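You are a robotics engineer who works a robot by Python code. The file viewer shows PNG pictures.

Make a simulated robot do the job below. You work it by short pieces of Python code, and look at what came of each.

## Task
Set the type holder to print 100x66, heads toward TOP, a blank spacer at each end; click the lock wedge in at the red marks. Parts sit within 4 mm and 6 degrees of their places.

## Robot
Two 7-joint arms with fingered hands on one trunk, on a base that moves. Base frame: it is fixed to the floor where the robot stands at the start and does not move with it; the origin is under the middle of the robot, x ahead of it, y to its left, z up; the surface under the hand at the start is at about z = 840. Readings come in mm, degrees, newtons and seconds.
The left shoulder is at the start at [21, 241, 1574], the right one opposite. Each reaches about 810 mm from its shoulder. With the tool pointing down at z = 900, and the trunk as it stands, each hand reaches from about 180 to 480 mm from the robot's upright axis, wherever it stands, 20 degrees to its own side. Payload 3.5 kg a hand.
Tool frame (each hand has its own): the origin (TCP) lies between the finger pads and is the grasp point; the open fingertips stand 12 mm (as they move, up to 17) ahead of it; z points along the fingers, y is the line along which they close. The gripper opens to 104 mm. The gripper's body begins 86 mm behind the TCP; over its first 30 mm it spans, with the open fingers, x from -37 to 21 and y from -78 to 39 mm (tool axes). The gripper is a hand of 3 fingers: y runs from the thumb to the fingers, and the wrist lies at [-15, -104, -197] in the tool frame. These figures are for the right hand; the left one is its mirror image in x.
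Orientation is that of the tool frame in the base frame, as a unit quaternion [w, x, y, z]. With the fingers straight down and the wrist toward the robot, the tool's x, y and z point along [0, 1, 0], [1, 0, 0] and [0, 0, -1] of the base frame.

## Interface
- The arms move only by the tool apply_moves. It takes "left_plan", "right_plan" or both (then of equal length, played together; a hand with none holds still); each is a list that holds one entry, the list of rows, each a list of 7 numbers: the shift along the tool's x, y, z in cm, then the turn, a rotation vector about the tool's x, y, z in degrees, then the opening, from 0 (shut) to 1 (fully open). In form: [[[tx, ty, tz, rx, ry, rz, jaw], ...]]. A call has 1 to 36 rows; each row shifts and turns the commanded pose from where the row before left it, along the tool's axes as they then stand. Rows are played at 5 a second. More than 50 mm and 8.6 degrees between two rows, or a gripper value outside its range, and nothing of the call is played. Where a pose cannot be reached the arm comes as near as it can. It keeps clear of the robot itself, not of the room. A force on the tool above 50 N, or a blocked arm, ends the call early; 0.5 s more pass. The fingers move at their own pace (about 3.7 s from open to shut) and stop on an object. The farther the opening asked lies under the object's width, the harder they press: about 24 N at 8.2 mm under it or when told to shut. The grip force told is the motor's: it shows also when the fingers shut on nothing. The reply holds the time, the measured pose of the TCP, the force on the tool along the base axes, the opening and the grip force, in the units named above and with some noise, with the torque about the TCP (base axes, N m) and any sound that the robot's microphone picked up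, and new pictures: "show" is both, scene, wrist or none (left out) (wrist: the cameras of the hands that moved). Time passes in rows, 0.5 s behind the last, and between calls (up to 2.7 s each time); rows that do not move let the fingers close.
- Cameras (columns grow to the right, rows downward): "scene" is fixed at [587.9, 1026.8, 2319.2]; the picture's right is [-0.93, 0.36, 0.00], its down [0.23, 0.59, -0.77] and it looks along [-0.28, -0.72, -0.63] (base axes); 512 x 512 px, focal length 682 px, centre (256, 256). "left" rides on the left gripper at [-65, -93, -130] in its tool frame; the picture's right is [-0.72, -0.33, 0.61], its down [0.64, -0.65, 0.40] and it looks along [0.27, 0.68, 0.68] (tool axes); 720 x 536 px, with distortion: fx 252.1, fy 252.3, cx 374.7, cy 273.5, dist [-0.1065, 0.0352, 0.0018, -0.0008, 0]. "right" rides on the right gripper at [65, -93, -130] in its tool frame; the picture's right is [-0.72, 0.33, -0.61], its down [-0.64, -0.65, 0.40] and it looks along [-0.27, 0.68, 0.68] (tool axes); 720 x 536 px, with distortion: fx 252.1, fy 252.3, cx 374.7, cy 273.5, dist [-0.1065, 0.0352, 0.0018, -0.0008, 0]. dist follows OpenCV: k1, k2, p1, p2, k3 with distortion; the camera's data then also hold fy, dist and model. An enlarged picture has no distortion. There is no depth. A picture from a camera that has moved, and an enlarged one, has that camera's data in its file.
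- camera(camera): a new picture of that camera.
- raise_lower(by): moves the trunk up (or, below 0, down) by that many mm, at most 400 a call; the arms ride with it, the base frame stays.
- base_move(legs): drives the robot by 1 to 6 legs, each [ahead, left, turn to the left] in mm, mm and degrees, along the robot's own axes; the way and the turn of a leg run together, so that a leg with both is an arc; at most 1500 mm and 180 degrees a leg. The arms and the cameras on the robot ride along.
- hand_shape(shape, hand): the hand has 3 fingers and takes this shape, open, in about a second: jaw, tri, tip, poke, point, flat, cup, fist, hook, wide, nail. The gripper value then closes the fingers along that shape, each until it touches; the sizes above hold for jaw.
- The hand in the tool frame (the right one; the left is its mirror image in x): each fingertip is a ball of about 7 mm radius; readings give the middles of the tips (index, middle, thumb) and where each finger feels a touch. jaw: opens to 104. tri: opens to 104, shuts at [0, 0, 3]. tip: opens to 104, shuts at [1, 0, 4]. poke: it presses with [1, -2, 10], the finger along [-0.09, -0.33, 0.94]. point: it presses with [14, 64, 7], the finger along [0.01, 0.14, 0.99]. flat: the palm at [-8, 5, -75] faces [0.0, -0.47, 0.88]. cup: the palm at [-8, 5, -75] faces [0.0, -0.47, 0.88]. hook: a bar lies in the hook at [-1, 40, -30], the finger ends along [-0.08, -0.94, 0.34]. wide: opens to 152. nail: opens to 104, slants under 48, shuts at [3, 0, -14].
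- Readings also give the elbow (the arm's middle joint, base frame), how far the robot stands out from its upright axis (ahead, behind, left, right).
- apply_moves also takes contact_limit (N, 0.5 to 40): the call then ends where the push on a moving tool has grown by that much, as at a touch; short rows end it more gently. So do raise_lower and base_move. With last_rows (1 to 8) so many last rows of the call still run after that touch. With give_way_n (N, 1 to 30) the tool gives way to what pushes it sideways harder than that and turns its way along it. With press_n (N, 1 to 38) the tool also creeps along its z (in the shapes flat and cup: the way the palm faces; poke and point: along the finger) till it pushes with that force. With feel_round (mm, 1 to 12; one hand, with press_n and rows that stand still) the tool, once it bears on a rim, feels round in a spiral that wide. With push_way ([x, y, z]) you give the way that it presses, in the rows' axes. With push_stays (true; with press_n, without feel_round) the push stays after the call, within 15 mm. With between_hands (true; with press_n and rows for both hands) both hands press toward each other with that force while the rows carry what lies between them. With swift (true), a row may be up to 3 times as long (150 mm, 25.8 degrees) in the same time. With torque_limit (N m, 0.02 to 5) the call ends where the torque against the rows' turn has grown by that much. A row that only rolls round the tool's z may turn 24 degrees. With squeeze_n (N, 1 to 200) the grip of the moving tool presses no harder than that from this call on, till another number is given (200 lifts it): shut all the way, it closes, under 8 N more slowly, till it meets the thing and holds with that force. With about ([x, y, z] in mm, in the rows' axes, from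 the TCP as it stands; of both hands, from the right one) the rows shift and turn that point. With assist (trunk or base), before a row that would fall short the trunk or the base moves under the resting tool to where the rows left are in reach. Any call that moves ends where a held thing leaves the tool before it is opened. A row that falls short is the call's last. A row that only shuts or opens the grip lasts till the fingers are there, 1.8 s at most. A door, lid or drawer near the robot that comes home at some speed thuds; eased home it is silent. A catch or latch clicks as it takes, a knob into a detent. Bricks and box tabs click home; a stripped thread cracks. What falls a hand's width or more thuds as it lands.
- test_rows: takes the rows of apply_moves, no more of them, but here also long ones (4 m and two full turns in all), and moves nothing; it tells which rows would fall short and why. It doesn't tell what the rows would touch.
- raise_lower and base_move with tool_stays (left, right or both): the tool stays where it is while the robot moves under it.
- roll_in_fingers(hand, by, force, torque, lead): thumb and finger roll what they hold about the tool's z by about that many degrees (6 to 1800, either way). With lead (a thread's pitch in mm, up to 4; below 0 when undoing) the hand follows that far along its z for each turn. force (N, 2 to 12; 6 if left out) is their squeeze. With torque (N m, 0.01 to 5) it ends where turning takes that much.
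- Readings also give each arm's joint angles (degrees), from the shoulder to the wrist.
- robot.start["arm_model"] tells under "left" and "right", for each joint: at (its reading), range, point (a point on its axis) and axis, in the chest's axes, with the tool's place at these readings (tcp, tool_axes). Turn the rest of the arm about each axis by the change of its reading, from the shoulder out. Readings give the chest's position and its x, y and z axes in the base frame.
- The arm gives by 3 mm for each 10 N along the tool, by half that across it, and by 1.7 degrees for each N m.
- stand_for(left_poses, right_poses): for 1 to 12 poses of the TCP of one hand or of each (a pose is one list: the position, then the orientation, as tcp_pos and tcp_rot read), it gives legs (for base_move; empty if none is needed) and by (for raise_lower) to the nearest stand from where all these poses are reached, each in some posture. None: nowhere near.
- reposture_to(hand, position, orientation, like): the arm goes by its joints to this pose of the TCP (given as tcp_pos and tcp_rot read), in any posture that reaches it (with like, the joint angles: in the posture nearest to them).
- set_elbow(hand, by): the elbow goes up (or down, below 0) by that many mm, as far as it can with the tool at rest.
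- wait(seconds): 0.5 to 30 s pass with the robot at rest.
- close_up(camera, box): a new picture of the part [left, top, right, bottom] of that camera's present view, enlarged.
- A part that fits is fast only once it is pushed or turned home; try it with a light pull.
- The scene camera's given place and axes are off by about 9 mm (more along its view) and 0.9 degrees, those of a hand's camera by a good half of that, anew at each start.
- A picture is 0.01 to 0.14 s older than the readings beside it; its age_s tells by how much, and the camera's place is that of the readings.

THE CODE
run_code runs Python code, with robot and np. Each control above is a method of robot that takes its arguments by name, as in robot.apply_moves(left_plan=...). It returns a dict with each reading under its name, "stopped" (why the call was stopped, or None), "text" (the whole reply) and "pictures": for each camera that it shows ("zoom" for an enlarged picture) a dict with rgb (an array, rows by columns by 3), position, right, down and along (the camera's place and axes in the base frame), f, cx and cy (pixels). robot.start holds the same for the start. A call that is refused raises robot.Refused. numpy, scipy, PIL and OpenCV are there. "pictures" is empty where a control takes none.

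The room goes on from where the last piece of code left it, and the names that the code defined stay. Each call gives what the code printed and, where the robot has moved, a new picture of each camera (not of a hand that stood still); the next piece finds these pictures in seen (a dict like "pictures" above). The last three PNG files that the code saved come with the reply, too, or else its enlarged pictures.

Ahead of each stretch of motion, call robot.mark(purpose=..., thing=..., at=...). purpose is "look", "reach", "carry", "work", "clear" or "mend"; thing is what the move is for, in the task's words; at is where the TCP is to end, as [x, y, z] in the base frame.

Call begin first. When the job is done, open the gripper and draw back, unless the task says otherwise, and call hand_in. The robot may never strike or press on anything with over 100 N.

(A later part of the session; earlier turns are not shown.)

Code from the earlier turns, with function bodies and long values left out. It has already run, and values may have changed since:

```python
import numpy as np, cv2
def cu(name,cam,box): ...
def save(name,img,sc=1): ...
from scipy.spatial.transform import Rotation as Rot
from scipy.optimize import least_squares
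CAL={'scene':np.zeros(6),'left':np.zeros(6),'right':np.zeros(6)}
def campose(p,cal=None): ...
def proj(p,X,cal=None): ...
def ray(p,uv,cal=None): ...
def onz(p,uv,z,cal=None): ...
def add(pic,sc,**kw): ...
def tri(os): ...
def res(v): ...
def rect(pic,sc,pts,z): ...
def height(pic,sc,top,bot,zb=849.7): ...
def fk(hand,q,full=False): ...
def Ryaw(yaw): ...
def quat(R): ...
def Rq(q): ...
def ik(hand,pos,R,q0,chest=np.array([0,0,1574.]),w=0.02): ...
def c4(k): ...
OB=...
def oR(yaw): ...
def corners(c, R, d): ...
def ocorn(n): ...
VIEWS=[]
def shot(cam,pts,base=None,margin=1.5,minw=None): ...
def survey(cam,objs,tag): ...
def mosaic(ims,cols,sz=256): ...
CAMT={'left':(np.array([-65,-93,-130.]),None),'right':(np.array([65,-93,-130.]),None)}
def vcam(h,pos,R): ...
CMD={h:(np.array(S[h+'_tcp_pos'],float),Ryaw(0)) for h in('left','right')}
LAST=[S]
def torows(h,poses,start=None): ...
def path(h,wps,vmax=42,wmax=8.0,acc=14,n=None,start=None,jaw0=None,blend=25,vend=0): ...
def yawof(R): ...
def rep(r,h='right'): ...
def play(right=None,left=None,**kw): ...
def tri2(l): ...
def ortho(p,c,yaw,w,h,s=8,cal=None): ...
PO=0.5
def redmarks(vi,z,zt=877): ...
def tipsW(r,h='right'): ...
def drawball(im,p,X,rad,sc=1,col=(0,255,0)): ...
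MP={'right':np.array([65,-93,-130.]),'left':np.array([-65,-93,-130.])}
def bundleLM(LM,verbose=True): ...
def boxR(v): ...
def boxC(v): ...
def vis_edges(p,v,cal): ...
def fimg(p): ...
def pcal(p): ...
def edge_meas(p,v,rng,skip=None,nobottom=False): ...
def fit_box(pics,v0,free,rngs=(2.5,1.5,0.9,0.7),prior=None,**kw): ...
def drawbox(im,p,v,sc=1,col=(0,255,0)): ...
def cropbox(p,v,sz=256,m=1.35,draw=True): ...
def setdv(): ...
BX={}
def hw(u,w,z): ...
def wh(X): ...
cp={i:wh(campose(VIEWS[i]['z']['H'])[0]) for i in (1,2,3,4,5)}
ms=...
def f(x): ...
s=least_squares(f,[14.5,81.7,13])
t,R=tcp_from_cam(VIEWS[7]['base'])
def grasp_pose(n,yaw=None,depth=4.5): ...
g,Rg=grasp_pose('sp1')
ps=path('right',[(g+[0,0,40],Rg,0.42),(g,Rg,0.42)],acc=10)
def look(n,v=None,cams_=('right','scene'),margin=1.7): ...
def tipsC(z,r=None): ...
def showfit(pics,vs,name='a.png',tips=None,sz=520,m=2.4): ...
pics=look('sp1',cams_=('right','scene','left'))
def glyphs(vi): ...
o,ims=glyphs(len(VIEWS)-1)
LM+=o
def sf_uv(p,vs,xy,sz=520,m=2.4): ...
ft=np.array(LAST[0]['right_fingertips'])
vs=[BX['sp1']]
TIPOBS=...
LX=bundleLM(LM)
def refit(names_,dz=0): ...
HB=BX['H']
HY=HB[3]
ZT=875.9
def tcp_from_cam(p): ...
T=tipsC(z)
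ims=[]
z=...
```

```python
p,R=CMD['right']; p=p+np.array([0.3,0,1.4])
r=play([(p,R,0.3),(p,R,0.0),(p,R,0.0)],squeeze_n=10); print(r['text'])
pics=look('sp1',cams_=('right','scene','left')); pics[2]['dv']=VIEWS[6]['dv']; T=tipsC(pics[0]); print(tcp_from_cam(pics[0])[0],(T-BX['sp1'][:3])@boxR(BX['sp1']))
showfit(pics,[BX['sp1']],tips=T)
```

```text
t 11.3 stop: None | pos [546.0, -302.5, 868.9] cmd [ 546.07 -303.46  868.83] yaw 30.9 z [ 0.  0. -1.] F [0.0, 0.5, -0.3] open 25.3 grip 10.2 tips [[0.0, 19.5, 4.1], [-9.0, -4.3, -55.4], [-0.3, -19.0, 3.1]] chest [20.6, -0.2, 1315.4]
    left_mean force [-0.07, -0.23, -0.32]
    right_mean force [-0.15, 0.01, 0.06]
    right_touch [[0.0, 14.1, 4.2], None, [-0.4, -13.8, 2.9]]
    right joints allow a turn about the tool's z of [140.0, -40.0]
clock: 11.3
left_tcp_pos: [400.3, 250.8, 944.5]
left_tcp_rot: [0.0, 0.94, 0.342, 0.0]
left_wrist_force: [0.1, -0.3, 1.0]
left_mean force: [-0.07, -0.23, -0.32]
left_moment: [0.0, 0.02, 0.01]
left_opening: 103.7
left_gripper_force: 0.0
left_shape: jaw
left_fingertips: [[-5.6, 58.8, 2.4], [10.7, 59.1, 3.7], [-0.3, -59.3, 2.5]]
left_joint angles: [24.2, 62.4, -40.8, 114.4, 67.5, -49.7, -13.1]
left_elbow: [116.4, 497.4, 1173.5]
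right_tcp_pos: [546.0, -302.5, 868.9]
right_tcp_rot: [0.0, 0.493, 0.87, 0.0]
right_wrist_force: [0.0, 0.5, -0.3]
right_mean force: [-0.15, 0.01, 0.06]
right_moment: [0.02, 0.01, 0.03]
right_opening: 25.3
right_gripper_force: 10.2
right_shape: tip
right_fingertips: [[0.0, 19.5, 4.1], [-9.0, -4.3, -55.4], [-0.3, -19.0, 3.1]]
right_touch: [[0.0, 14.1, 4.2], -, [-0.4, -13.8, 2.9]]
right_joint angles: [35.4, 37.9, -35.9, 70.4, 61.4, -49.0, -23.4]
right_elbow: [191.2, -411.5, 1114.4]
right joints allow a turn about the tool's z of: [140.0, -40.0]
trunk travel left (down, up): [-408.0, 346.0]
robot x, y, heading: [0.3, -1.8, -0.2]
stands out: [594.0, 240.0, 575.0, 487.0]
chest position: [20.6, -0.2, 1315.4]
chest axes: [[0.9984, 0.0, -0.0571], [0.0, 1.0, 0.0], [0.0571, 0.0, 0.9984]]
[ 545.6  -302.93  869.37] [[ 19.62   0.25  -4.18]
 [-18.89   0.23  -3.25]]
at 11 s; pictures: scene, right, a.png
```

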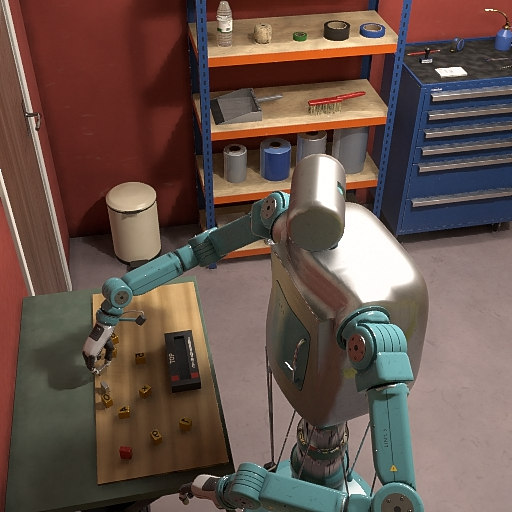

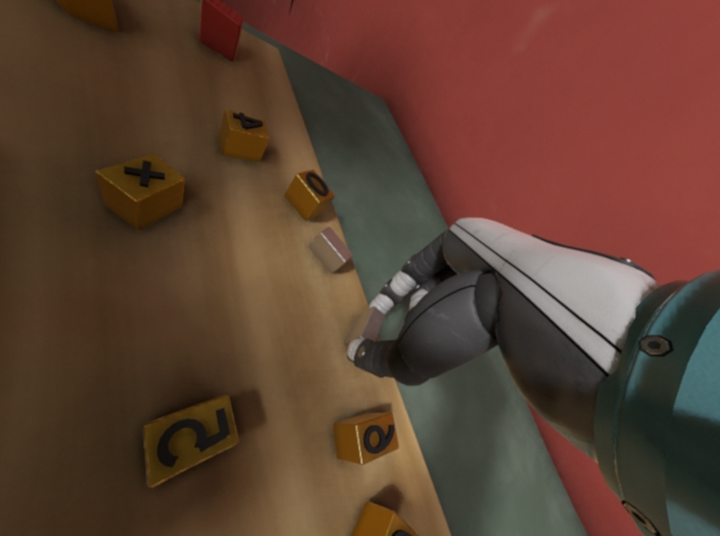

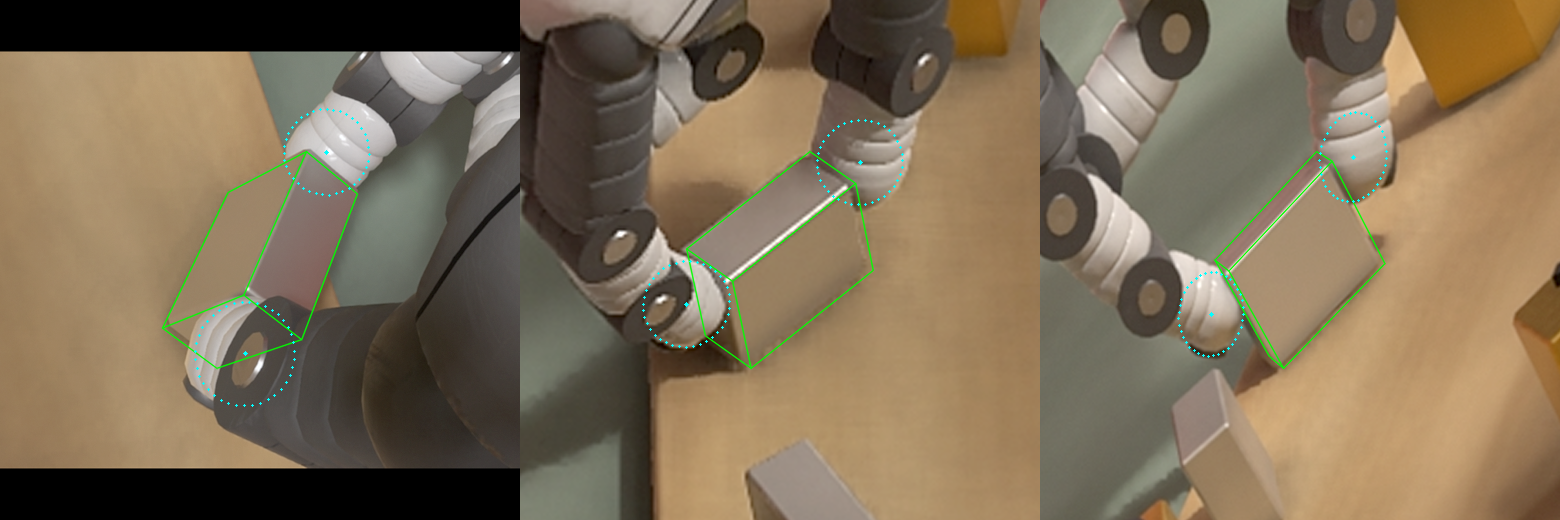

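```python
HOLD={}
def carry(n,w,hover=3.5,zt=925,thing=None,u=0.0,dyaw=0):
    p,R=CMD['right']; hang=p[2]-847.8; HOLD.update(n=n,hang=hang)
    Rp=Ryaw(HY+dyaw); tgt=hw(u,w,875.8+hover+hang)-Rp@np.array([0,0.15,0])
    robot.mark(purpose='carry',thing=thing,at=hw(0,w,884).tolist())
    ps=path('right',[(np.r_[p[:2],zt],R,0),(np.r_[tgt[:2],zt+5],Rp,0),(tgt,Rp,0)],acc=11,blend=22)
    t=robot.test_rows(right_plan=[torows('right',ps)])['text']
    if not t.startswith('every row'): print(t); return None
    return play(ps)
r=carry('sp1',-72.5,thing='blank spacer'); print(r['right_joint angles'])
def heldguess(n):
    p,R=CMD['right']; v=BX[n].copy(); v[:3]=p+[0,0,BX[n][2]-847.8-HOLD['hang']]; v[3]=yawof(R); return v
v=heldguess('sp1')
pics=look('sp1',v,cams_=('right','scene','left'),margin=2.2); print(len(pics))
for p in pics:
    if p['cam']=='left': p['dv']=VIEWS[6]['dv']
showfit(pics,[v],tips=tipsC(pics[0]))
```

```text
t 13.8 stop: stopped in row 11 (right hand): the held thing left the tool; the commanded pose is now the measured one | pos [316.0, -329.8, 901.8] cmd [ 316.  -329.8  901.8] yaw -9.1 z [-0.  0. -1.] F [-0.6, -0.3, -0.3] open 14.3 grip 0.0 tips [[0.8, 12.6, 3.9], [-8.8, -4.1, -49.3], [-0.2, -12.7, 2.5]] chest [20.6, -0.3, 1315.4]
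    right joints allow a turn about the tool's z of [90.0, -40.0]
    stopped in row 11 (right hand) the held thing left the tool; the commanded pose is now the measured one
[-23.7, 57.0, -10.9, 132.5, 9.6, -61.8, 58.7]
2
at 14 s; pictures: scene, right, a.png
```

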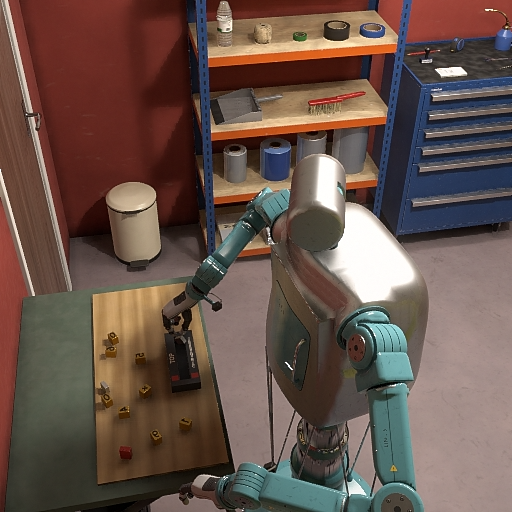

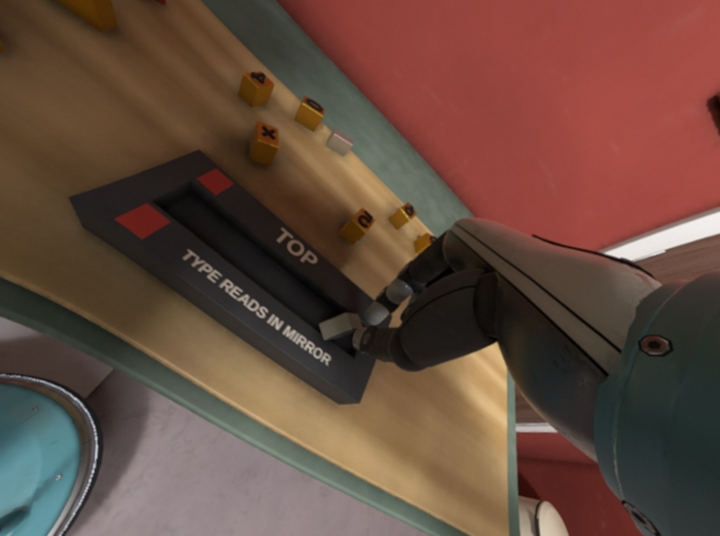

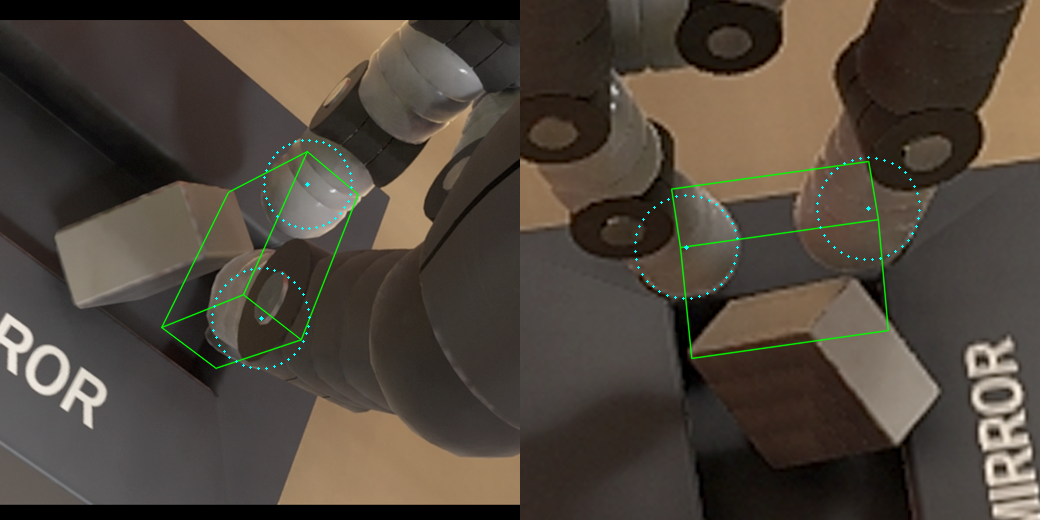

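```python
print(LAST[0]['text'])
v=BX['sp1'].copy(); v[:3]=hw(0,-66,885); v[3]=HY
pics=look('sp1',v,cams_=('right','scene'),margin=2.2)
zl={**robot.close_up(camera='left',box=[450,0,570,90])['pictures']['zoom'],'cam':'left','dv':VIEWS[6]['dv']}
def br(im,g=0.6): return (255*(im/255.)**g).astype(np.uint8)
save('a.png',br(pics[0]['rgb']),1.5); save('b.png',br(pics[1]['rgb'][156:356,156:356]),5); save('c.png',br(zl['rgb']),1.3)
```

```text
clock: 13.8
left_tcp_pos: [400.2, 250.8, 944.4]
left_tcp_rot: [0.0, 0.94, 0.342, 0.0]
left_wrist_force: [-0.3, -0.2, -0.6]
left_moment: [-0.01, 0.02, -0.02]
left_opening: 103.7
left_gripper_force: 0.2
left_shape: jaw
left_fingertips: [[-5.6, 58.8, 2.4], [10.7, 59.1, 3.7], [-0.3, -59.3, 2.5]]
left_joint angles: [24.2, 62.4, -40.8, 114.4, 67.5, -49.7, -13.1]
left_elbow: [116.4, 497.4, 1173.5]
right_tcp_pos: [316.0, -329.8, 901.8]
right_tcp_rot: [-0.001, 0.761, 0.649, -0.001]
right_wrist_force: [-0.6, -0.3, -0.3]
right_moment: [0.0, -0.02, 0.01]
right_opening: 14.3
right_gripper_force: 0.0
right_shape: tip
right_fingertips: [[0.8, 12.6, 3.9], [-8.8, -4.1, -49.3], [-0.2, -12.7, 2.5]]
right_joint angles: [-23.7, 57.0, -10.9, 132.5, 9.6, -61.8, 58.7]
right_elbow: [-11.4, -491.6, 1147.0]
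right joints allow a turn about the tool's z of: [90.0, -40.0]
trunk travel left (down, up): [-409.0, 345.0]
robot x, y, heading: [0.3, -1.8, -0.2]
stands out: [464.0, 240.0, 575.0, 568.0]
chest position: [20.6, -0.3, 1315.4]
chest axes: [[0.9984, 0.0, -0.0571], [0.0, 1.0, 0.0001], [0.0571, -0.0001, 0.9984]]
stopped in row 11 (right hand): the held thing left the tool; the commanded pose is now the measured one
at 14 s; pictures: a.png, b.png, c.png
```

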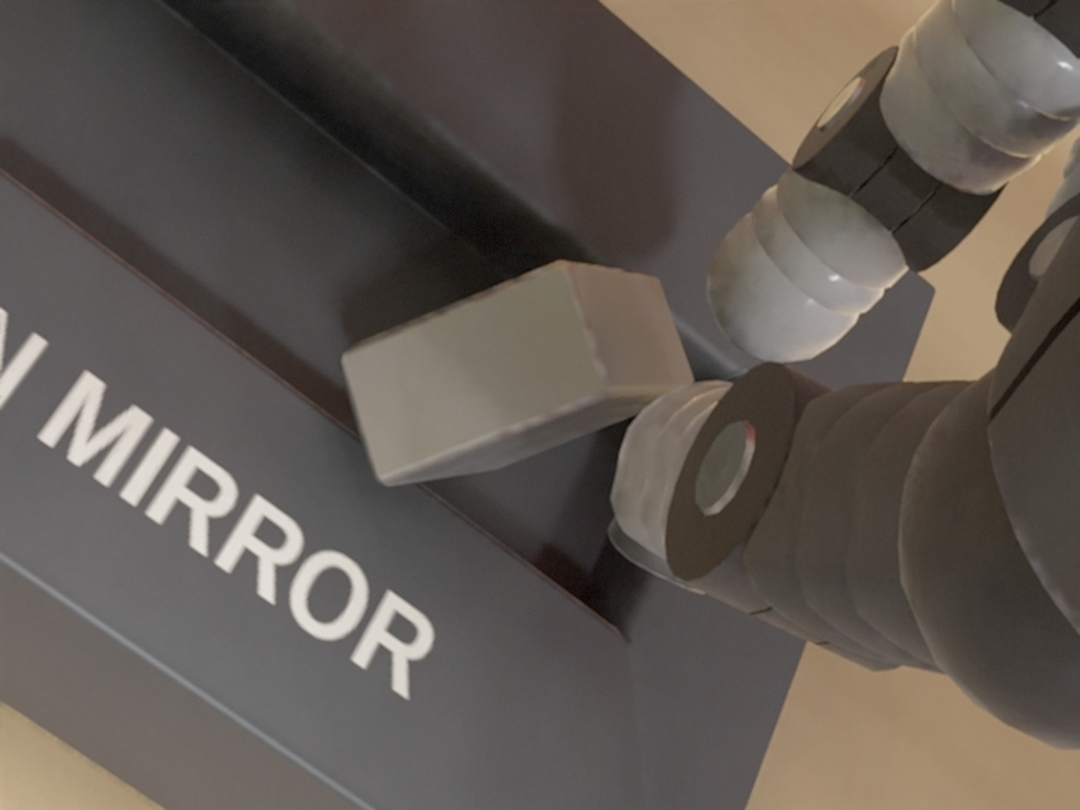

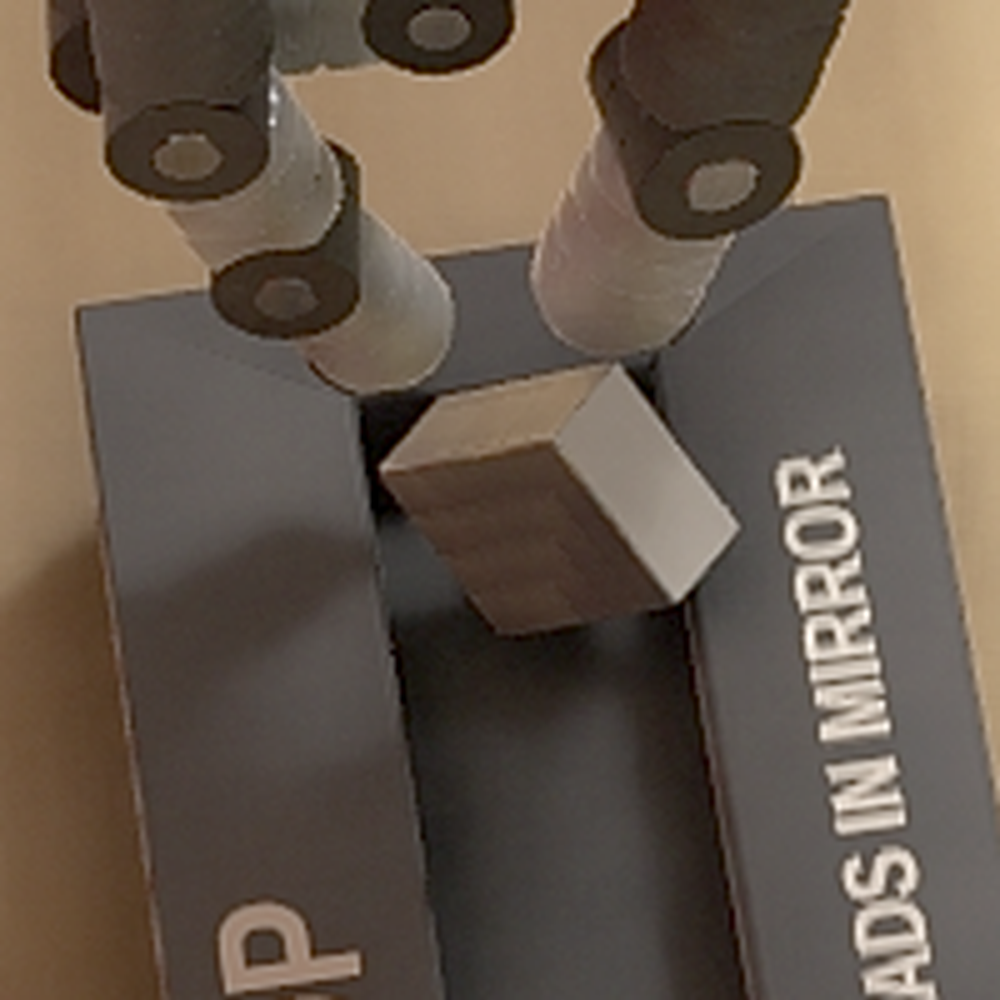

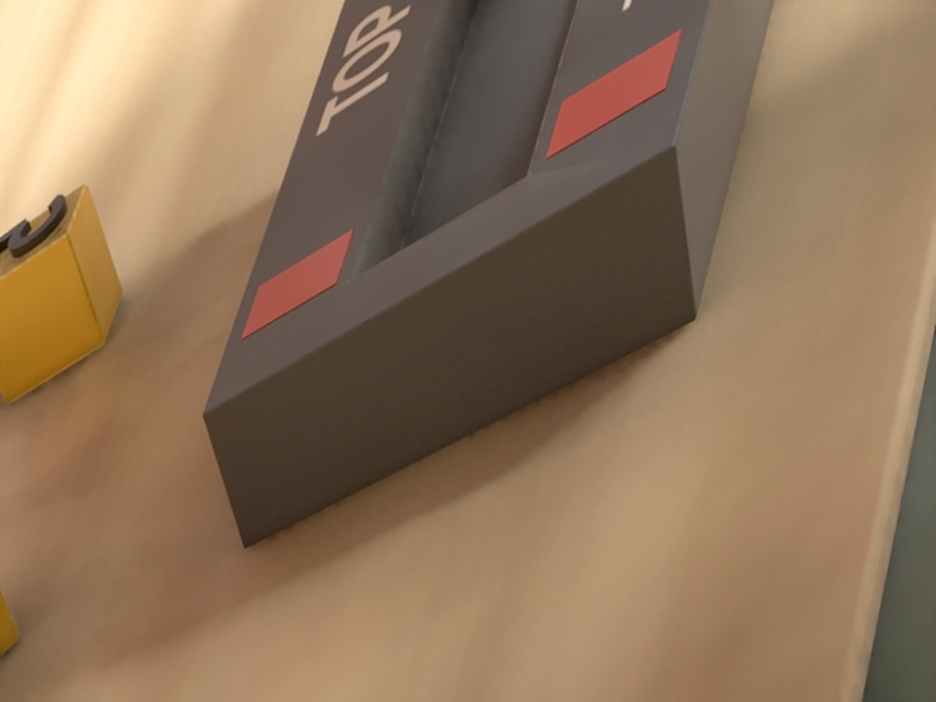

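```python
# holder texture landmarks: patches of lettering and marks, matched to a template from the start view
TPL,_=ortho(VIEWS[2]['z']['H'],hw(0,0,876.1),HY,210,90,8,pcal(VIEWS[2]['z']['H']))
PATCH={'mF':(27,73.5,24,23),'mN':(-27,73.5,24,23),'TOP':(28,0,44,20),'TYPE':(-27.5,35,26,13),'READS':(-27.5,5,30,13),'MIR':(-27.5,-36,22,13),'ROR':(-27.5,-57,24,13)}
def patch_obs(p,keys=None):
    out=[]
    for k,(u,w,ww,hh) in PATCH.items():
        if keys and k not in keys: continue
        i0=int(round((45-u-hh/2)*8)); j0=int(round((105-w-ww/2)*8)); t=TPL[i0:i0+hh*8,j0:j0+ww*8,0].astype(np.float32)
        im,_=ortho(p,hw(u,w,876.1),HY,ww+7,hh+7,8,CAL[p['cam']])
        if ((im[28:-28,28:-28,2]==255)&(im[28:-28,28:-28,0]==0)).any(): continue
        c=cv2.matchTemplate(im[...,0].astype(np.float32),t,cv2.TM_CCOEFF_NORMED); i,j=np.unravel_index(c.argmax(),c.shape)
        if c.max()<0.8 or min(i,j)==0 or max(i,j)==56: continue
        di=(c[i-1,j]-c[i+1,j])/2/(c[i-1,j]-2*c[i,j]+c[i+1,j]); dj=(c[i,j-1]-c[i,j+1])/2/(c[i,j-1]-2*c[i,j]+c[i,j+1])
        X=hw(u-(i+di-28)/8,w-(j+dj-28)/8,876.1); out.append((k,p,proj(p,X,CAL[p['cam']])[0],hw(u,w,876.1)))
    return out
LOOSE=['1','6a','5','x','0a','0b','4','6b']
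def register(tag,holder=True,near=None,verbose=True):
    base={**robot.camera(camera='right')['pictures']['right'],'cam':'right'}; c,Rc=campose(base)
    V={'cam':'right','tag':tag,'base':base,'z':{}}; O=[]
    for n in sorted(LOOSE,key=lambda n:np.linalg.norm(BX[n][:3]-c))[:5]:
        if n==near: continue
        z=shot('right',boxC(BX[n]),base,margin=1.5)
        if z is not None: V['z'][n]=z
    VIEWS.append(V); o,_=glyphs(len(VIEWS)-1); VIEWS.pop()
    O+=[(n,z,uv,LX[n]) for _,n,z,uv in o]
    if holder:
        for keys in (['mF','mN'],['TOP','TYPE','READS'],['MIR','ROR']):
            pts=np.array([hw(PATCH[k][0]+a*PATCH[k][3]/2,PATCH[k][1]+b_*PATCH[k][2]/2,876) for k in keys for a in(-1,1) for b_ in(-1,1)])
            z=shot('right',pts,base,margin=1.25)
            if z is not None: O+=patch_obs(z,keys)
    def res(dv):
        r=[]
        for n,z,uv,X in O:
            c,d=ray(z,uv,CAL['right']+dv); e=X-c; r+=list((e-d*(e@d))/(0.12 if n in PATCH else 0.3))
        return np.r_[r,dv/np.array([.8,.8,.8,.15,.15,.15])]
    s=least_squares(res,np.zeros(6),loss='soft_l1'); V['dv']=base['dv']=s.x; V['O']=O
    t,R=tcp_from_cam(base); V['tcp']=(t,R); V['cmd']=CMD['right']; REG.append(V)
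    if verbose: print('reg',{o[0]:round(float(np.linalg.norm(s.fun[3*i:3*i+3])),1) for i,o in enumerate(O)},'dv',s.x,'tcp',t,'tcp-cmd',t-CMD['right'][0],'yaw %.2f'%yawof(R))
    return V
REG=[]
V=register('drop'); pics[0]['dv']=V['dv']
print('scene check',[(k,(wh(onz(p,uv,876.1))-wh(X))[:2]) for k,p,uv,X in patch_obs(VIEWS[3]['z']['H'])])
cr={1:(343,356),2:(562,261),3:(607,397),4:(383,486),5:(658,279),6:(694,382)}
cs={1:(678,602),2:(553,441),3:(617,362),4:(740,526),5:(380,467),6:(440,396)}
Q={}
for k in cr:
    Q[k],e=tri2([({**pics[0],'position':campose(pics[0],V['dv'])[0]},np.array(cr[k])/1.5),(pics[1],np.array(cs[k])/5+156)]); print(k,wh(Q[k]),e)
for a,b_ in((1,2),(4,3),(2,3),(1,4),(5,6),(2,5),(3,6)): print(a,b_,np.linalg.norm(Q[a]-Q[b_]),wh(Q[b_])-wh(Q[a]))
```

```text
reg {'5': 0.4, 'x': 0.6, '6a': 0.3, 'mF': 0.1, 'mN': 0.1, 'TOP': 0.3, 'TYPE': 0.1, 'READS': 0.0, 'MIR': 0.1, 'ROR': 0.1} dv [ 0.05  0.2  -0.18  0.11  0.04 -0.04] tcp [ 316.1  -329.78  901.61] tcp-cmd [ 0.1   0.02 -0.19] yaw -8.84
scene check [('mF', array([-0.01, -0.37])), ('mN', array([-0.04, -0.39])), ('TOP', array([ 0.  , -0.32])), ('TYPE', array([ 0.01, -0.33])), ('READS', array([ 0.03, -0.34])), ('MIR', array([ 0.06, -0.32])), ('ROR', array([ 0.11, -0.29]))]
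1 [-12.93 -44.89 880.87] [array([ 0.73, -0.23]), array([0.15, 0.13])]
2 [ -2.88 -52.4  897.36] [array([ 1.19, -0.24]), array([0.2 , 0.24])]
3 [-10.16 -61.62 897.13] [array([ 2.24, -0.45]), array([0.36, 0.45])]
4 [-20.01 -53.68 880.75] [array([ 1.15, -0.39]), array([0.23, 0.2 ])]
5 [ 13.16 -67.56 881.24] [array([ 1.39, -0.22]), array([0.25, 0.34])]
6 [  6.43 -75.41 881.57] [array([ 1.79, -0.26]), array([0.3 , 0.43])]
1 2 20.7232814390667 [10.05 -7.51 16.49]
4 3 20.695621605660723 [ 9.84 -7.94 16.38]
2 3 11.752083495751558 [-7.29 -9.22 -0.23]
1 4 11.284205135206781 [-7.08 -8.79 -0.12]
5 6 10.35007096449926 [-6.73 -7.86  0.34]
2 5 27.325650832943044 [ 16.03 -15.15 -16.13]
3 6 26.600312315060837 [ 16.59 -13.79 -15.56]
at 14 s; pictures: 164_zoom.png, 165_zoom.png, 166_zoom.png
```

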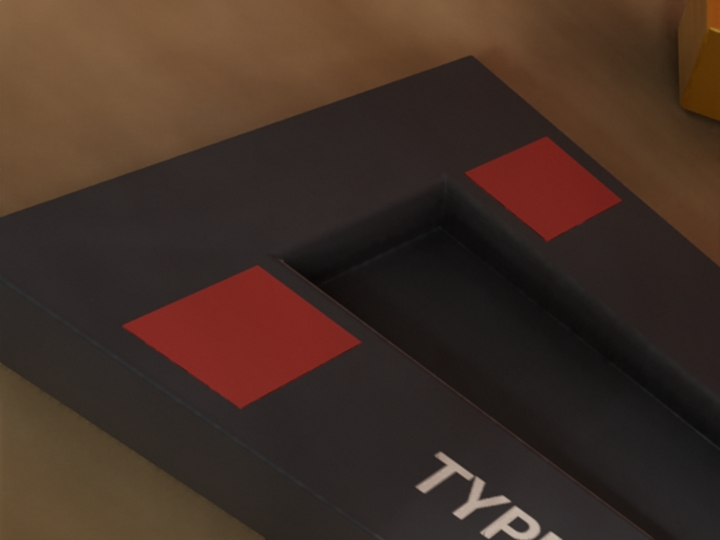

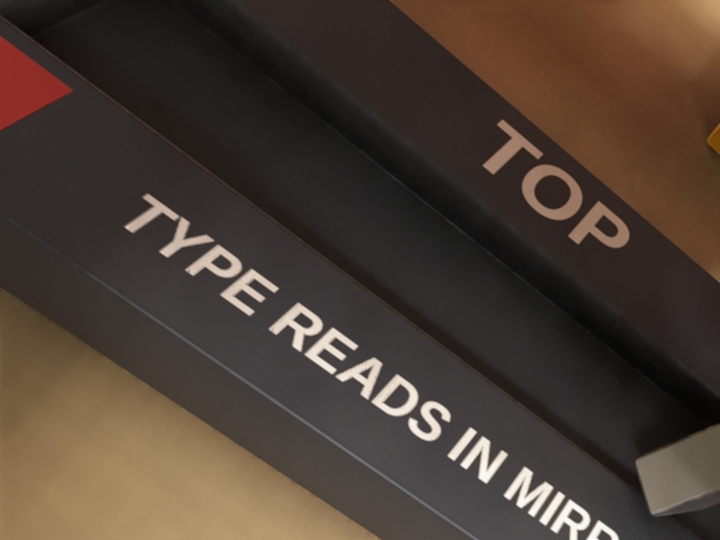

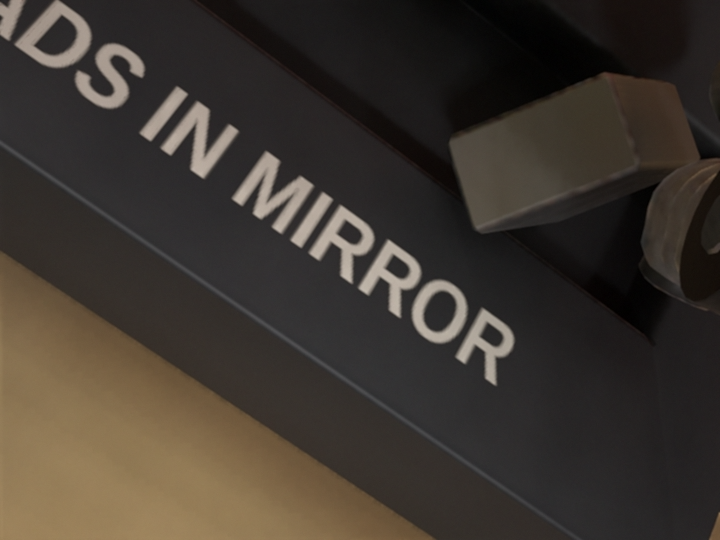

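```python
def vfromR(top,R,d):
    f=lambda x: Rot.from_matrix(boxR(np.r_[0,0,0,x]).T@R).as_rotvec()
    x=least_squares(f,[np.degrees(np.arctan2(R[1,0],R[0,0])),0,0]).x; return np.r_[top,x,d]
ex=Q[5]+Q[6]-Q[2]-Q[3]; ez=Q[2]+Q[3]-Q[1]-Q[4]; ey=Q[2]+Q[1]+Q[5]-Q[3]-Q[4]-Q[6]
M=np.stack([e/np.linalg.norm(e) for e in(ex,ey,ez)],1); u_,_,vt=np.linalg.svd(M); M=u_@vt; print(np.linalg.det(M))
ED={'t':[27.4,19.4,25.2],'s':[27.4,11.4,21.3],'w':[26.8,13.9,32.5]}
v=vfromR((Q[2]+Q[3]+Q[5]+Q[6])/4,M,ED['s'])
v,e,m=fit_box(pics,v,range(6),rngs=(1.2,0.8,0.6)); print(v,e,m,boxC(v)[:,2].min()); VS=v.copy()
showfit(pics,[v],m=1.6)
def boxdist(X,v,grow=0.35):
    R=boxR(v); L=(np.atleast_2d(X)-(v[:3]-R[:,2]*v[8]/2))@R
    return np.linalg.norm(np.maximum(abs(L)-np.array(v[6:9])/2-grow,0),axis=1)
def fingers(op):  # spheres (x,y,z,r) in the tool frame
    a=op/2+6.6
    return np.array([[0,a,4,7],[0,a+4,8.5,4],[0,a+8,-3,9],[0,a+14,-12,8],[0,a+19,-24,10],[0,-a,3,7],[0,-a-3,-6,8],[0,-a-6,-18,11],[0,-a-6,-32,11],[-9,-4,-47,8],[-10,8,-40,10]])
Rs=boxR(VS); Rg=np.stack([-Rs[:,0],Rs[:,1],-Rs[:,2]],1); print(np.linalg.det(Rg),yawof(Rg),Rg[:,2])
g=VS[:3]-Rs[:,2]*5.6-Rg@np.array([0.3,0,3.3]); p,R=CMD['right']
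Rm=Rot.from_rotvec(Rot.from_matrix(Rg@R.T).as_rotvec()*0.04).as_matrix()@R
ps=path('right',[(p+[0,0,14],Rm,0.29),(g-Rg[:,2]*24,Rg,0.29),(g,Rg,0.29)],acc=8,blend=10)
for pp,RR,j in ps:
    o=[]
    for op in (14,30):
        F=fingers(op); X=pp+F[:,:3]@RR.T; o+=[(boxdist(X,VS)-F[:,3]).min(),(X[:,2]-F[:,3]).min()-875.8]
    print(wh(pp),np.array(o))
print(robot.test_rows(right_plan=[torows('right',ps)])['text'])
ps2=path('right',[(g+[0,0,25],Rg,0),(hw(0,-73,900),Ryaw(HY+90),0),(hw(0,-73,885),Ryaw(HY+90),0)],start=(g,Rg))
print(robot.test_rows(right_plan=[torows('right',ps+ps2)])['text'])
```

```text
1.0000000000000002
[ 319.77 -321.93  889.66  -49.98   -2.29   36.59   27.4    11.4    21.3 ] 0.06571073131468114 234 864.2000291160814
0.9999999999999996 40.73086495947011 [-0.41  0.43 -0.8 ]
[ -0.66 -72.4  906.01] [ 5.75 17.65 10.13 17.62]
[ -0.52 -72.39 914.38] [10.87 25.84 14.34 25.73]
[  0.2  -72.38 915.21] [11.86 26.41 15.21 26.18]
[  1.27 -72.35 914.48] [11.86 25.39 15.23 25.  ]
[  2.64 -72.32 913.54] [11.99 24.2  15.36 23.66]
[  4.27 -72.28 912.42] [12.27 22.95 15.7  22.29]
[  5.94 -72.24 911.27] [12.51 21.88 16.25 21.16]
[  7.61 -72.2  910.12] [12.7  21.02 16.72 20.31]
[  9.24 -72.16 909.  ] [12.53 20.36 16.51 19.73]
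[ 10.61 -72.13 908.06] [12.2  19.95 16.38 19.44]
[ 11.69 -72.1  907.32] [12.01 19.72 16.32 19.33]
[  8.34 -69.04 900.16] [ 4.72 12.88 10.95 12.59]
[  3.   -64.94 891.12] [0.55 3.84 8.55 3.55]
[  0.95 -63.37 887.64] [0.55 0.36 8.55 0.07]
every row is in reach
right fingertips at the last pose, as now bent (base frame): [[325.0, -311.0, 885.0], [340.0, -349.0, 920.0], [310.0, -326.0, 886.0]]
every row is in reach
right fingertips at the last pose, as now bent (base frame): [[317.0, -319.0, 881.0], [325.0, -335.0, 932.0], [315.0, -340.0, 882.0]]
at 14 s; pictures: scene, a.png
```

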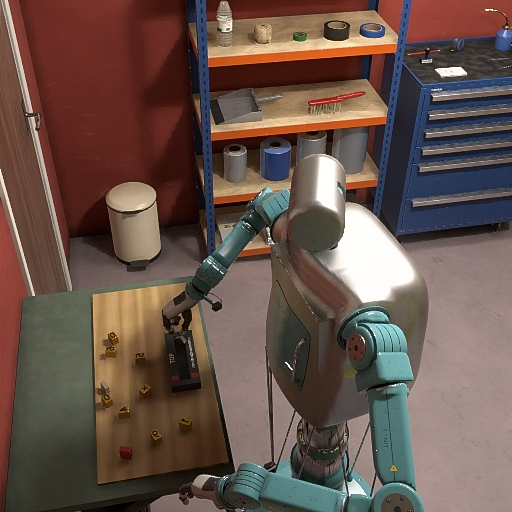

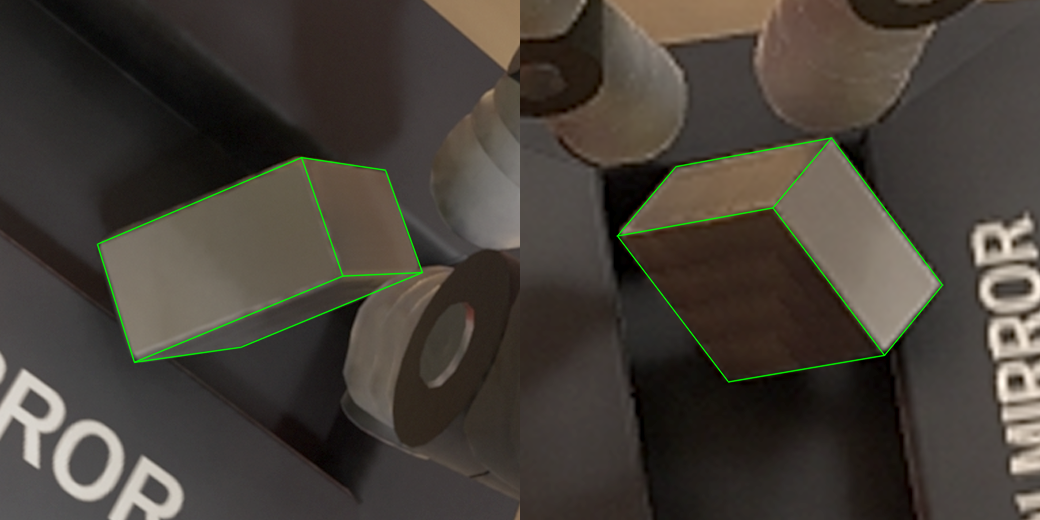

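```python
g=VS[:3]-Rs[:,2]*5.4-Rs[:,0]*0.5-Rg@np.array([0.3,0,3.3])
robot.mark(purpose='mend',thing='blank spacer',at=g.tolist())
ps=path('right',[(p+[0,0,10],Rm,0.25),(g-Rg[:,2]*20,Rg,0.25),(g,Rg,0.25)],acc=7,blend=10)
r=play(ps)
V=register('regrasp'); pics=look('sp1',VS,margin=2); pics[0]['dv']=V['dv']; T=tipsC(pics[0]); print((T-VS[:3])@boxR(VS),T[:,2])
showfit(pics,[VS],tips=T,m=2,sz=640)
```

```text
t 17.4 stop: None | pos [317.8, -319.8, 887.7] cmd [ 318.81 -320.9   888.1 ] yaw 40.5 z [-0.41  0.43 -0.8 ] F [0.5, -0.6, 1.3] open 25.4 grip 0.0 tips [[0.5, 20.1, 3.7], [-9.2, -4.3, -47.5], [-0.3, -20.8, 3.0]] chest [20.5, -0.2, 1315.5]
    right_touch [None, None, [-5.2, -22.4, 11.3]]
    right joints allow a turn about the tool's z of [220.0, -70.0]
reg {'x': 0.3, 'mF': 0.2, 'mN': 0.3, 'TOP': 0.5, 'TYPE': 0.3, 'READS': 0.1, 'MIR': 0.1, 'ROR': 0.2} dv [ 0.23  0.51 -1.38  0.01 -0.02  0.03] tcp [ 318.39 -321.52  888.22] tcp-cmd [-0.41 -0.62  0.12] yaw 40.64
[[ -0.54  19.38  -5.61]
 [  0.16 -21.53  -4.9 ]] [884.76 886.44]
at 17 s; pictures: scene, right, a.png
```

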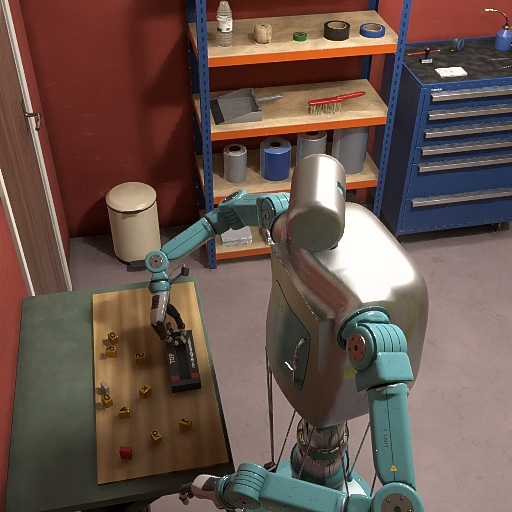

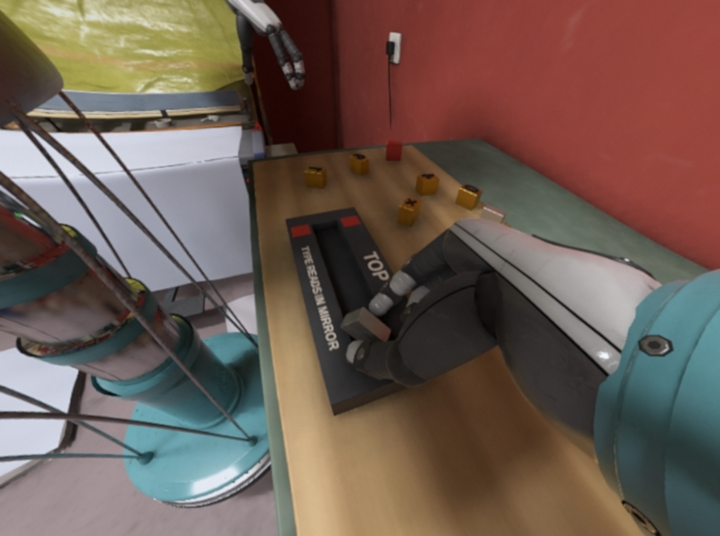

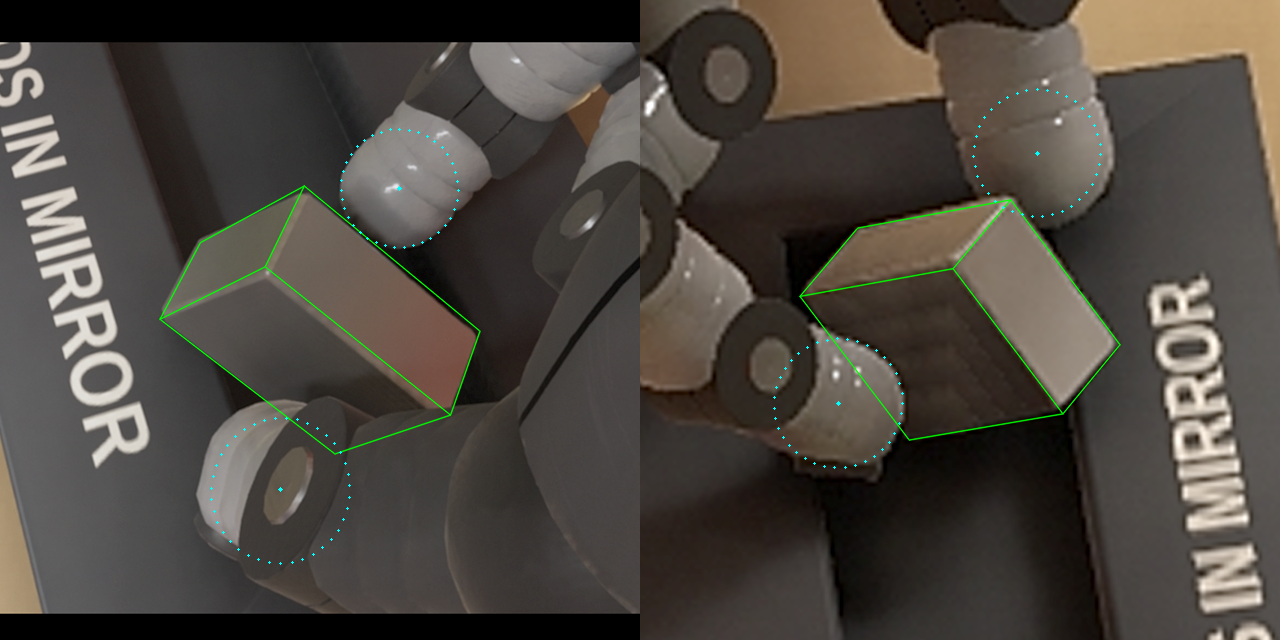

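```python
p,R=CMD['right']; p=p+R[:,1]*0.9+[0,0,0.2]
r=play([(p,R,0.15),(p,R,0.0),(p,R,0.0)],squeeze_n=8)
def skipf(r,t,R):
    ft=np.array(r['right_fingertips']); a,b_=ft[0],ft[2]
    F=np.array([[*a,7.3],[*(a+[0,4,4.5]),5.5],[*(a+[0,8,-7]),9.5],[*(a+[0,14,-16]),9],[*(a+[0,19,-28]),11],[*(a+[0,20,-42]),11],[*(b_+[0,-1,1]),9],[*(b_+[0,-3,-8]),9.5],[*(b_+[0,-5,-16]),12],[*(b_+[0,-5,-26]),12],[*(b_+[0,-5,-38]),12]])
    C=t+F[:,:3]@R.T
    def sk(p,X,c):
        d=c-X; d/=np.linalg.norm(d); e=C-X; s=np.maximum(e@d,0)
        return (np.linalg.norm(e-s[:,None]*d,axis=1)<F[:,3]).any()
    return sk
def inhand(v,t,R):
    Rb=R.T@boxR(v); N=np.round(Rb); 
    return R.T@(v[:3]-t),np.degrees(Rot.from_matrix(Rb@N.T).as_rotvec()),Rb
def measure(n,v0,tag,holder=True,cams_=('right','scene'),rngs=(2,1.2,0.8,0.6),extra=()):
    V=register(tag,holder,near=n); t,R=V['tcp']; pics=look(n,v0,cams_,margin=2.0); pics[0]['dv']=V['dv']; pics[0]['w']=1.5
    for p in pics:
        if p['cam']=='left': p['dv']=VIEWS[6]['dv']
    v,e,m=fit_box(pics,v0,range(6),rngs=rngs,skip=skipf(LAST[0],t,R),prior=[3,3,3,8,8,8])
    o,rv,Rb=inhand(v,t,R); print('fit',v[:6],round(e,2),m,'| in tool: top',o,'rot',rv,'| holder frame top',wh(v[:3]),'bottom',wh(v[:3]-boxR(v)[:,2]*v[8]),'dyaw %.2f'%(v[3]-HY))
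    HOLD.update(o=o,Rb=Rb,v=v,t=t,R=R,pics=pics)
    showfit(pics,[v,*extra],tips=tipsC(pics[0]),m=1.9 if not extra else 1.4,sz=600); return v
v=measure('sp1',VS,'pinched')
```

```text
t 18.9 stop: None | pos [318.7, -318.5, 888.3] cmd [ 319.49 -320.31  888.26] yaw 40.5 z [-0.41  0.43 -0.8 ] F [-0.1, -0.5, 0.7] open 15.3 grip 7.7 tips [[1.2, 11.6, 2.9], [-9.4, -3.1, -54.5], [-0.4, -12.2, 2.0]] chest [20.6, -0.2, 1315.4]
    left_mean force [0.06, -0.3, 0.1]
    right_mean force [-0.08, -0.12, 0.07]
    right_touch [[1.9, 6.1, 3.1], None, [-0.4, -6.1, 2.4]]
    right joints allow a turn about the tool's z of [220.0, -70.0]
reg {'x': 0.6, 'mF': 0.5, 'mN': 0.2, 'TOP': 0.6, 'TYPE': 0.2, 'READS': 0.1, 'MIR': 0.2, 'ROR': 0.1} dv [ 0.36  0.97  0.65 -0.04 -0.04 -0.06] tcp [ 319.51 -320.86  888.32] tcp-cmd [ 0.02 -0.55  0.06] yaw 40.62
fit [ 319.98 -321.14  890.4   -45.9    -1.73   33.49] 0.13 155 | in tool: top [ 0.83  0.09 -1.98] rot [ 1.74 -3.17 -3.63] | holder frame top [  1.93 -63.23 890.4 ] bottom [ -7.82 -56.64 872.65] dyaw -37.01
at 19 s; pictures: scene, right, a.png
```

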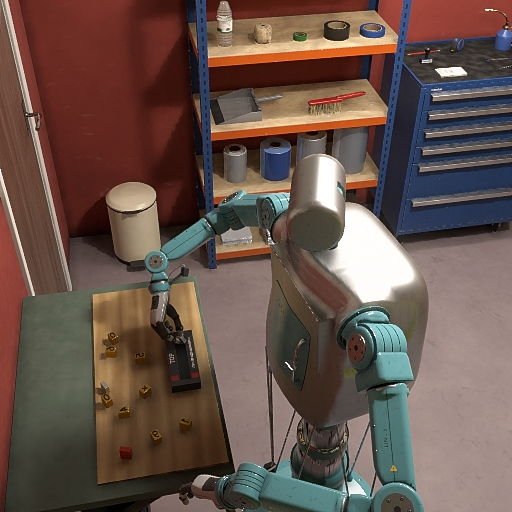

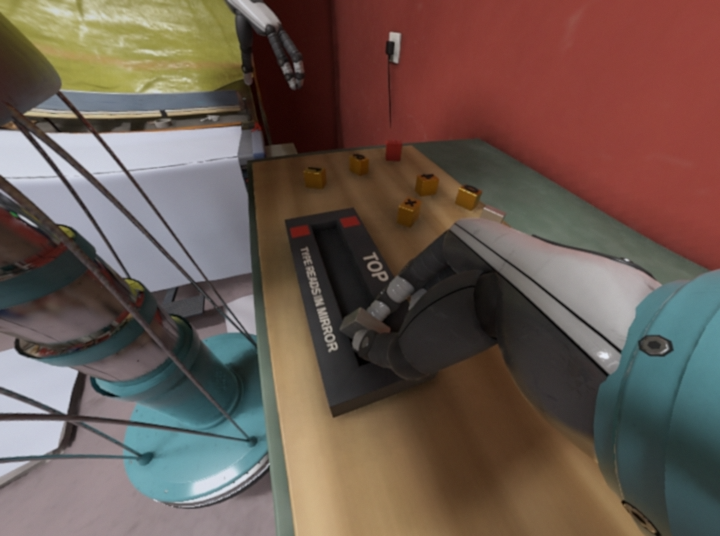

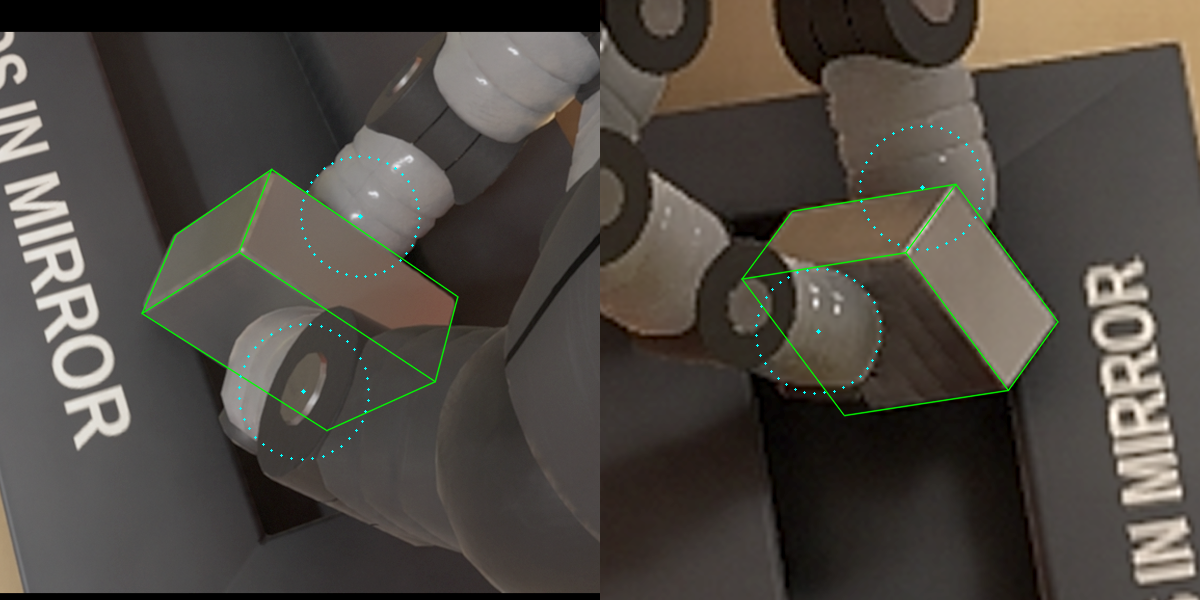

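```python
def toolfor(u,w,zb,dyaw=0):
    """tool pose that puts the held part upright with its (true) bottom centre at u,w,zb"""
    Rp=oR(HY+dyaw); Rt=Rp@HOLD['Rb'].T; top=hw(u,w,zb+0.35+HOLD['v'][8]); return top-Rt@HOLD['o'],Rt
tg,Rt=toolfor(0,-73.5,878.5); p,R=CMD['right']; print(tg,yawof(Rt))
robot.mark(purpose='mend',thing='blank spacer',at=toolfor(0,-75.5,866)[0].tolist())
ps=path('right',[(p+[0,0,16],R,0),(tg+[0,0,4],Rt,0),(tg,Rt,0)],acc=7,blend=8,vmax=36,wmax=7)
print(len(ps),robot.test_rows(right_plan=[torows('right',ps)])['text'])
r=play(ps)
def predict():
    p,R=CMD['right']; return vfromR(p+R@HOLD['o'],R@HOLD['Rb'],HOLD['v'][6:9])
if not r['stopped']: v=measure('sp1',predict(),'hover')
```

```text
[ 317.17 -331.18  898.12] 77.4307784691664
13 every row is in reach
right fingertips at the last pose, as now bent (base frame): [[319.0, -319.0, 896.0], [328.0, -337.0, 953.0], [315.0, -342.0, 896.0]]
t 22.1 stop: None | pos [317.8, -330.2, 898.0] cmd [ 317.17 -331.18  898.12] yaw 77.2 z [-0.05  0.04 -1.  ] F [0.2, 0.7, 0.0] open 15.3 grip 7.9 tips [[1.2, 11.6, 2.9], [-7.9, -1.4, -57.9], [-0.4, -12.2, 2.0]] chest [20.7, -0.2, 1315.3]
    right_touch [[1.6, 5.3, 2.4], None, [0.8, -6.5, 2.0]]
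    right joints allow a turn about the tool's z of [30.0, -150.0]
reg {'6a': 0.2, 'mF': 0.4, 'mN': 0.6, 'TYPE': 0.1, 'READS': 0.2, 'MIR': 0.3, 'ROR': 0.3} dv [-1.1   1.16 -1.28 -0.06  0.05  0.13] tcp [ 316.67 -331.48  897.94] tcp-cmd [-0.51 -0.3  -0.18] yaw 77.39
fit [ 315.93 -331.28  899.55  -10.18   -0.09    0.58] 0.11 118 | in tool: top [ 0.86  0.08 -1.56] rot [ 1.79 -2.89 -2.37] | holder frame top [ -0.49 -73.87 899.55] bottom [ -0.71 -73.9  878.25] dyaw -1.29
at 22 s; pictures: scene, right, a.png
```

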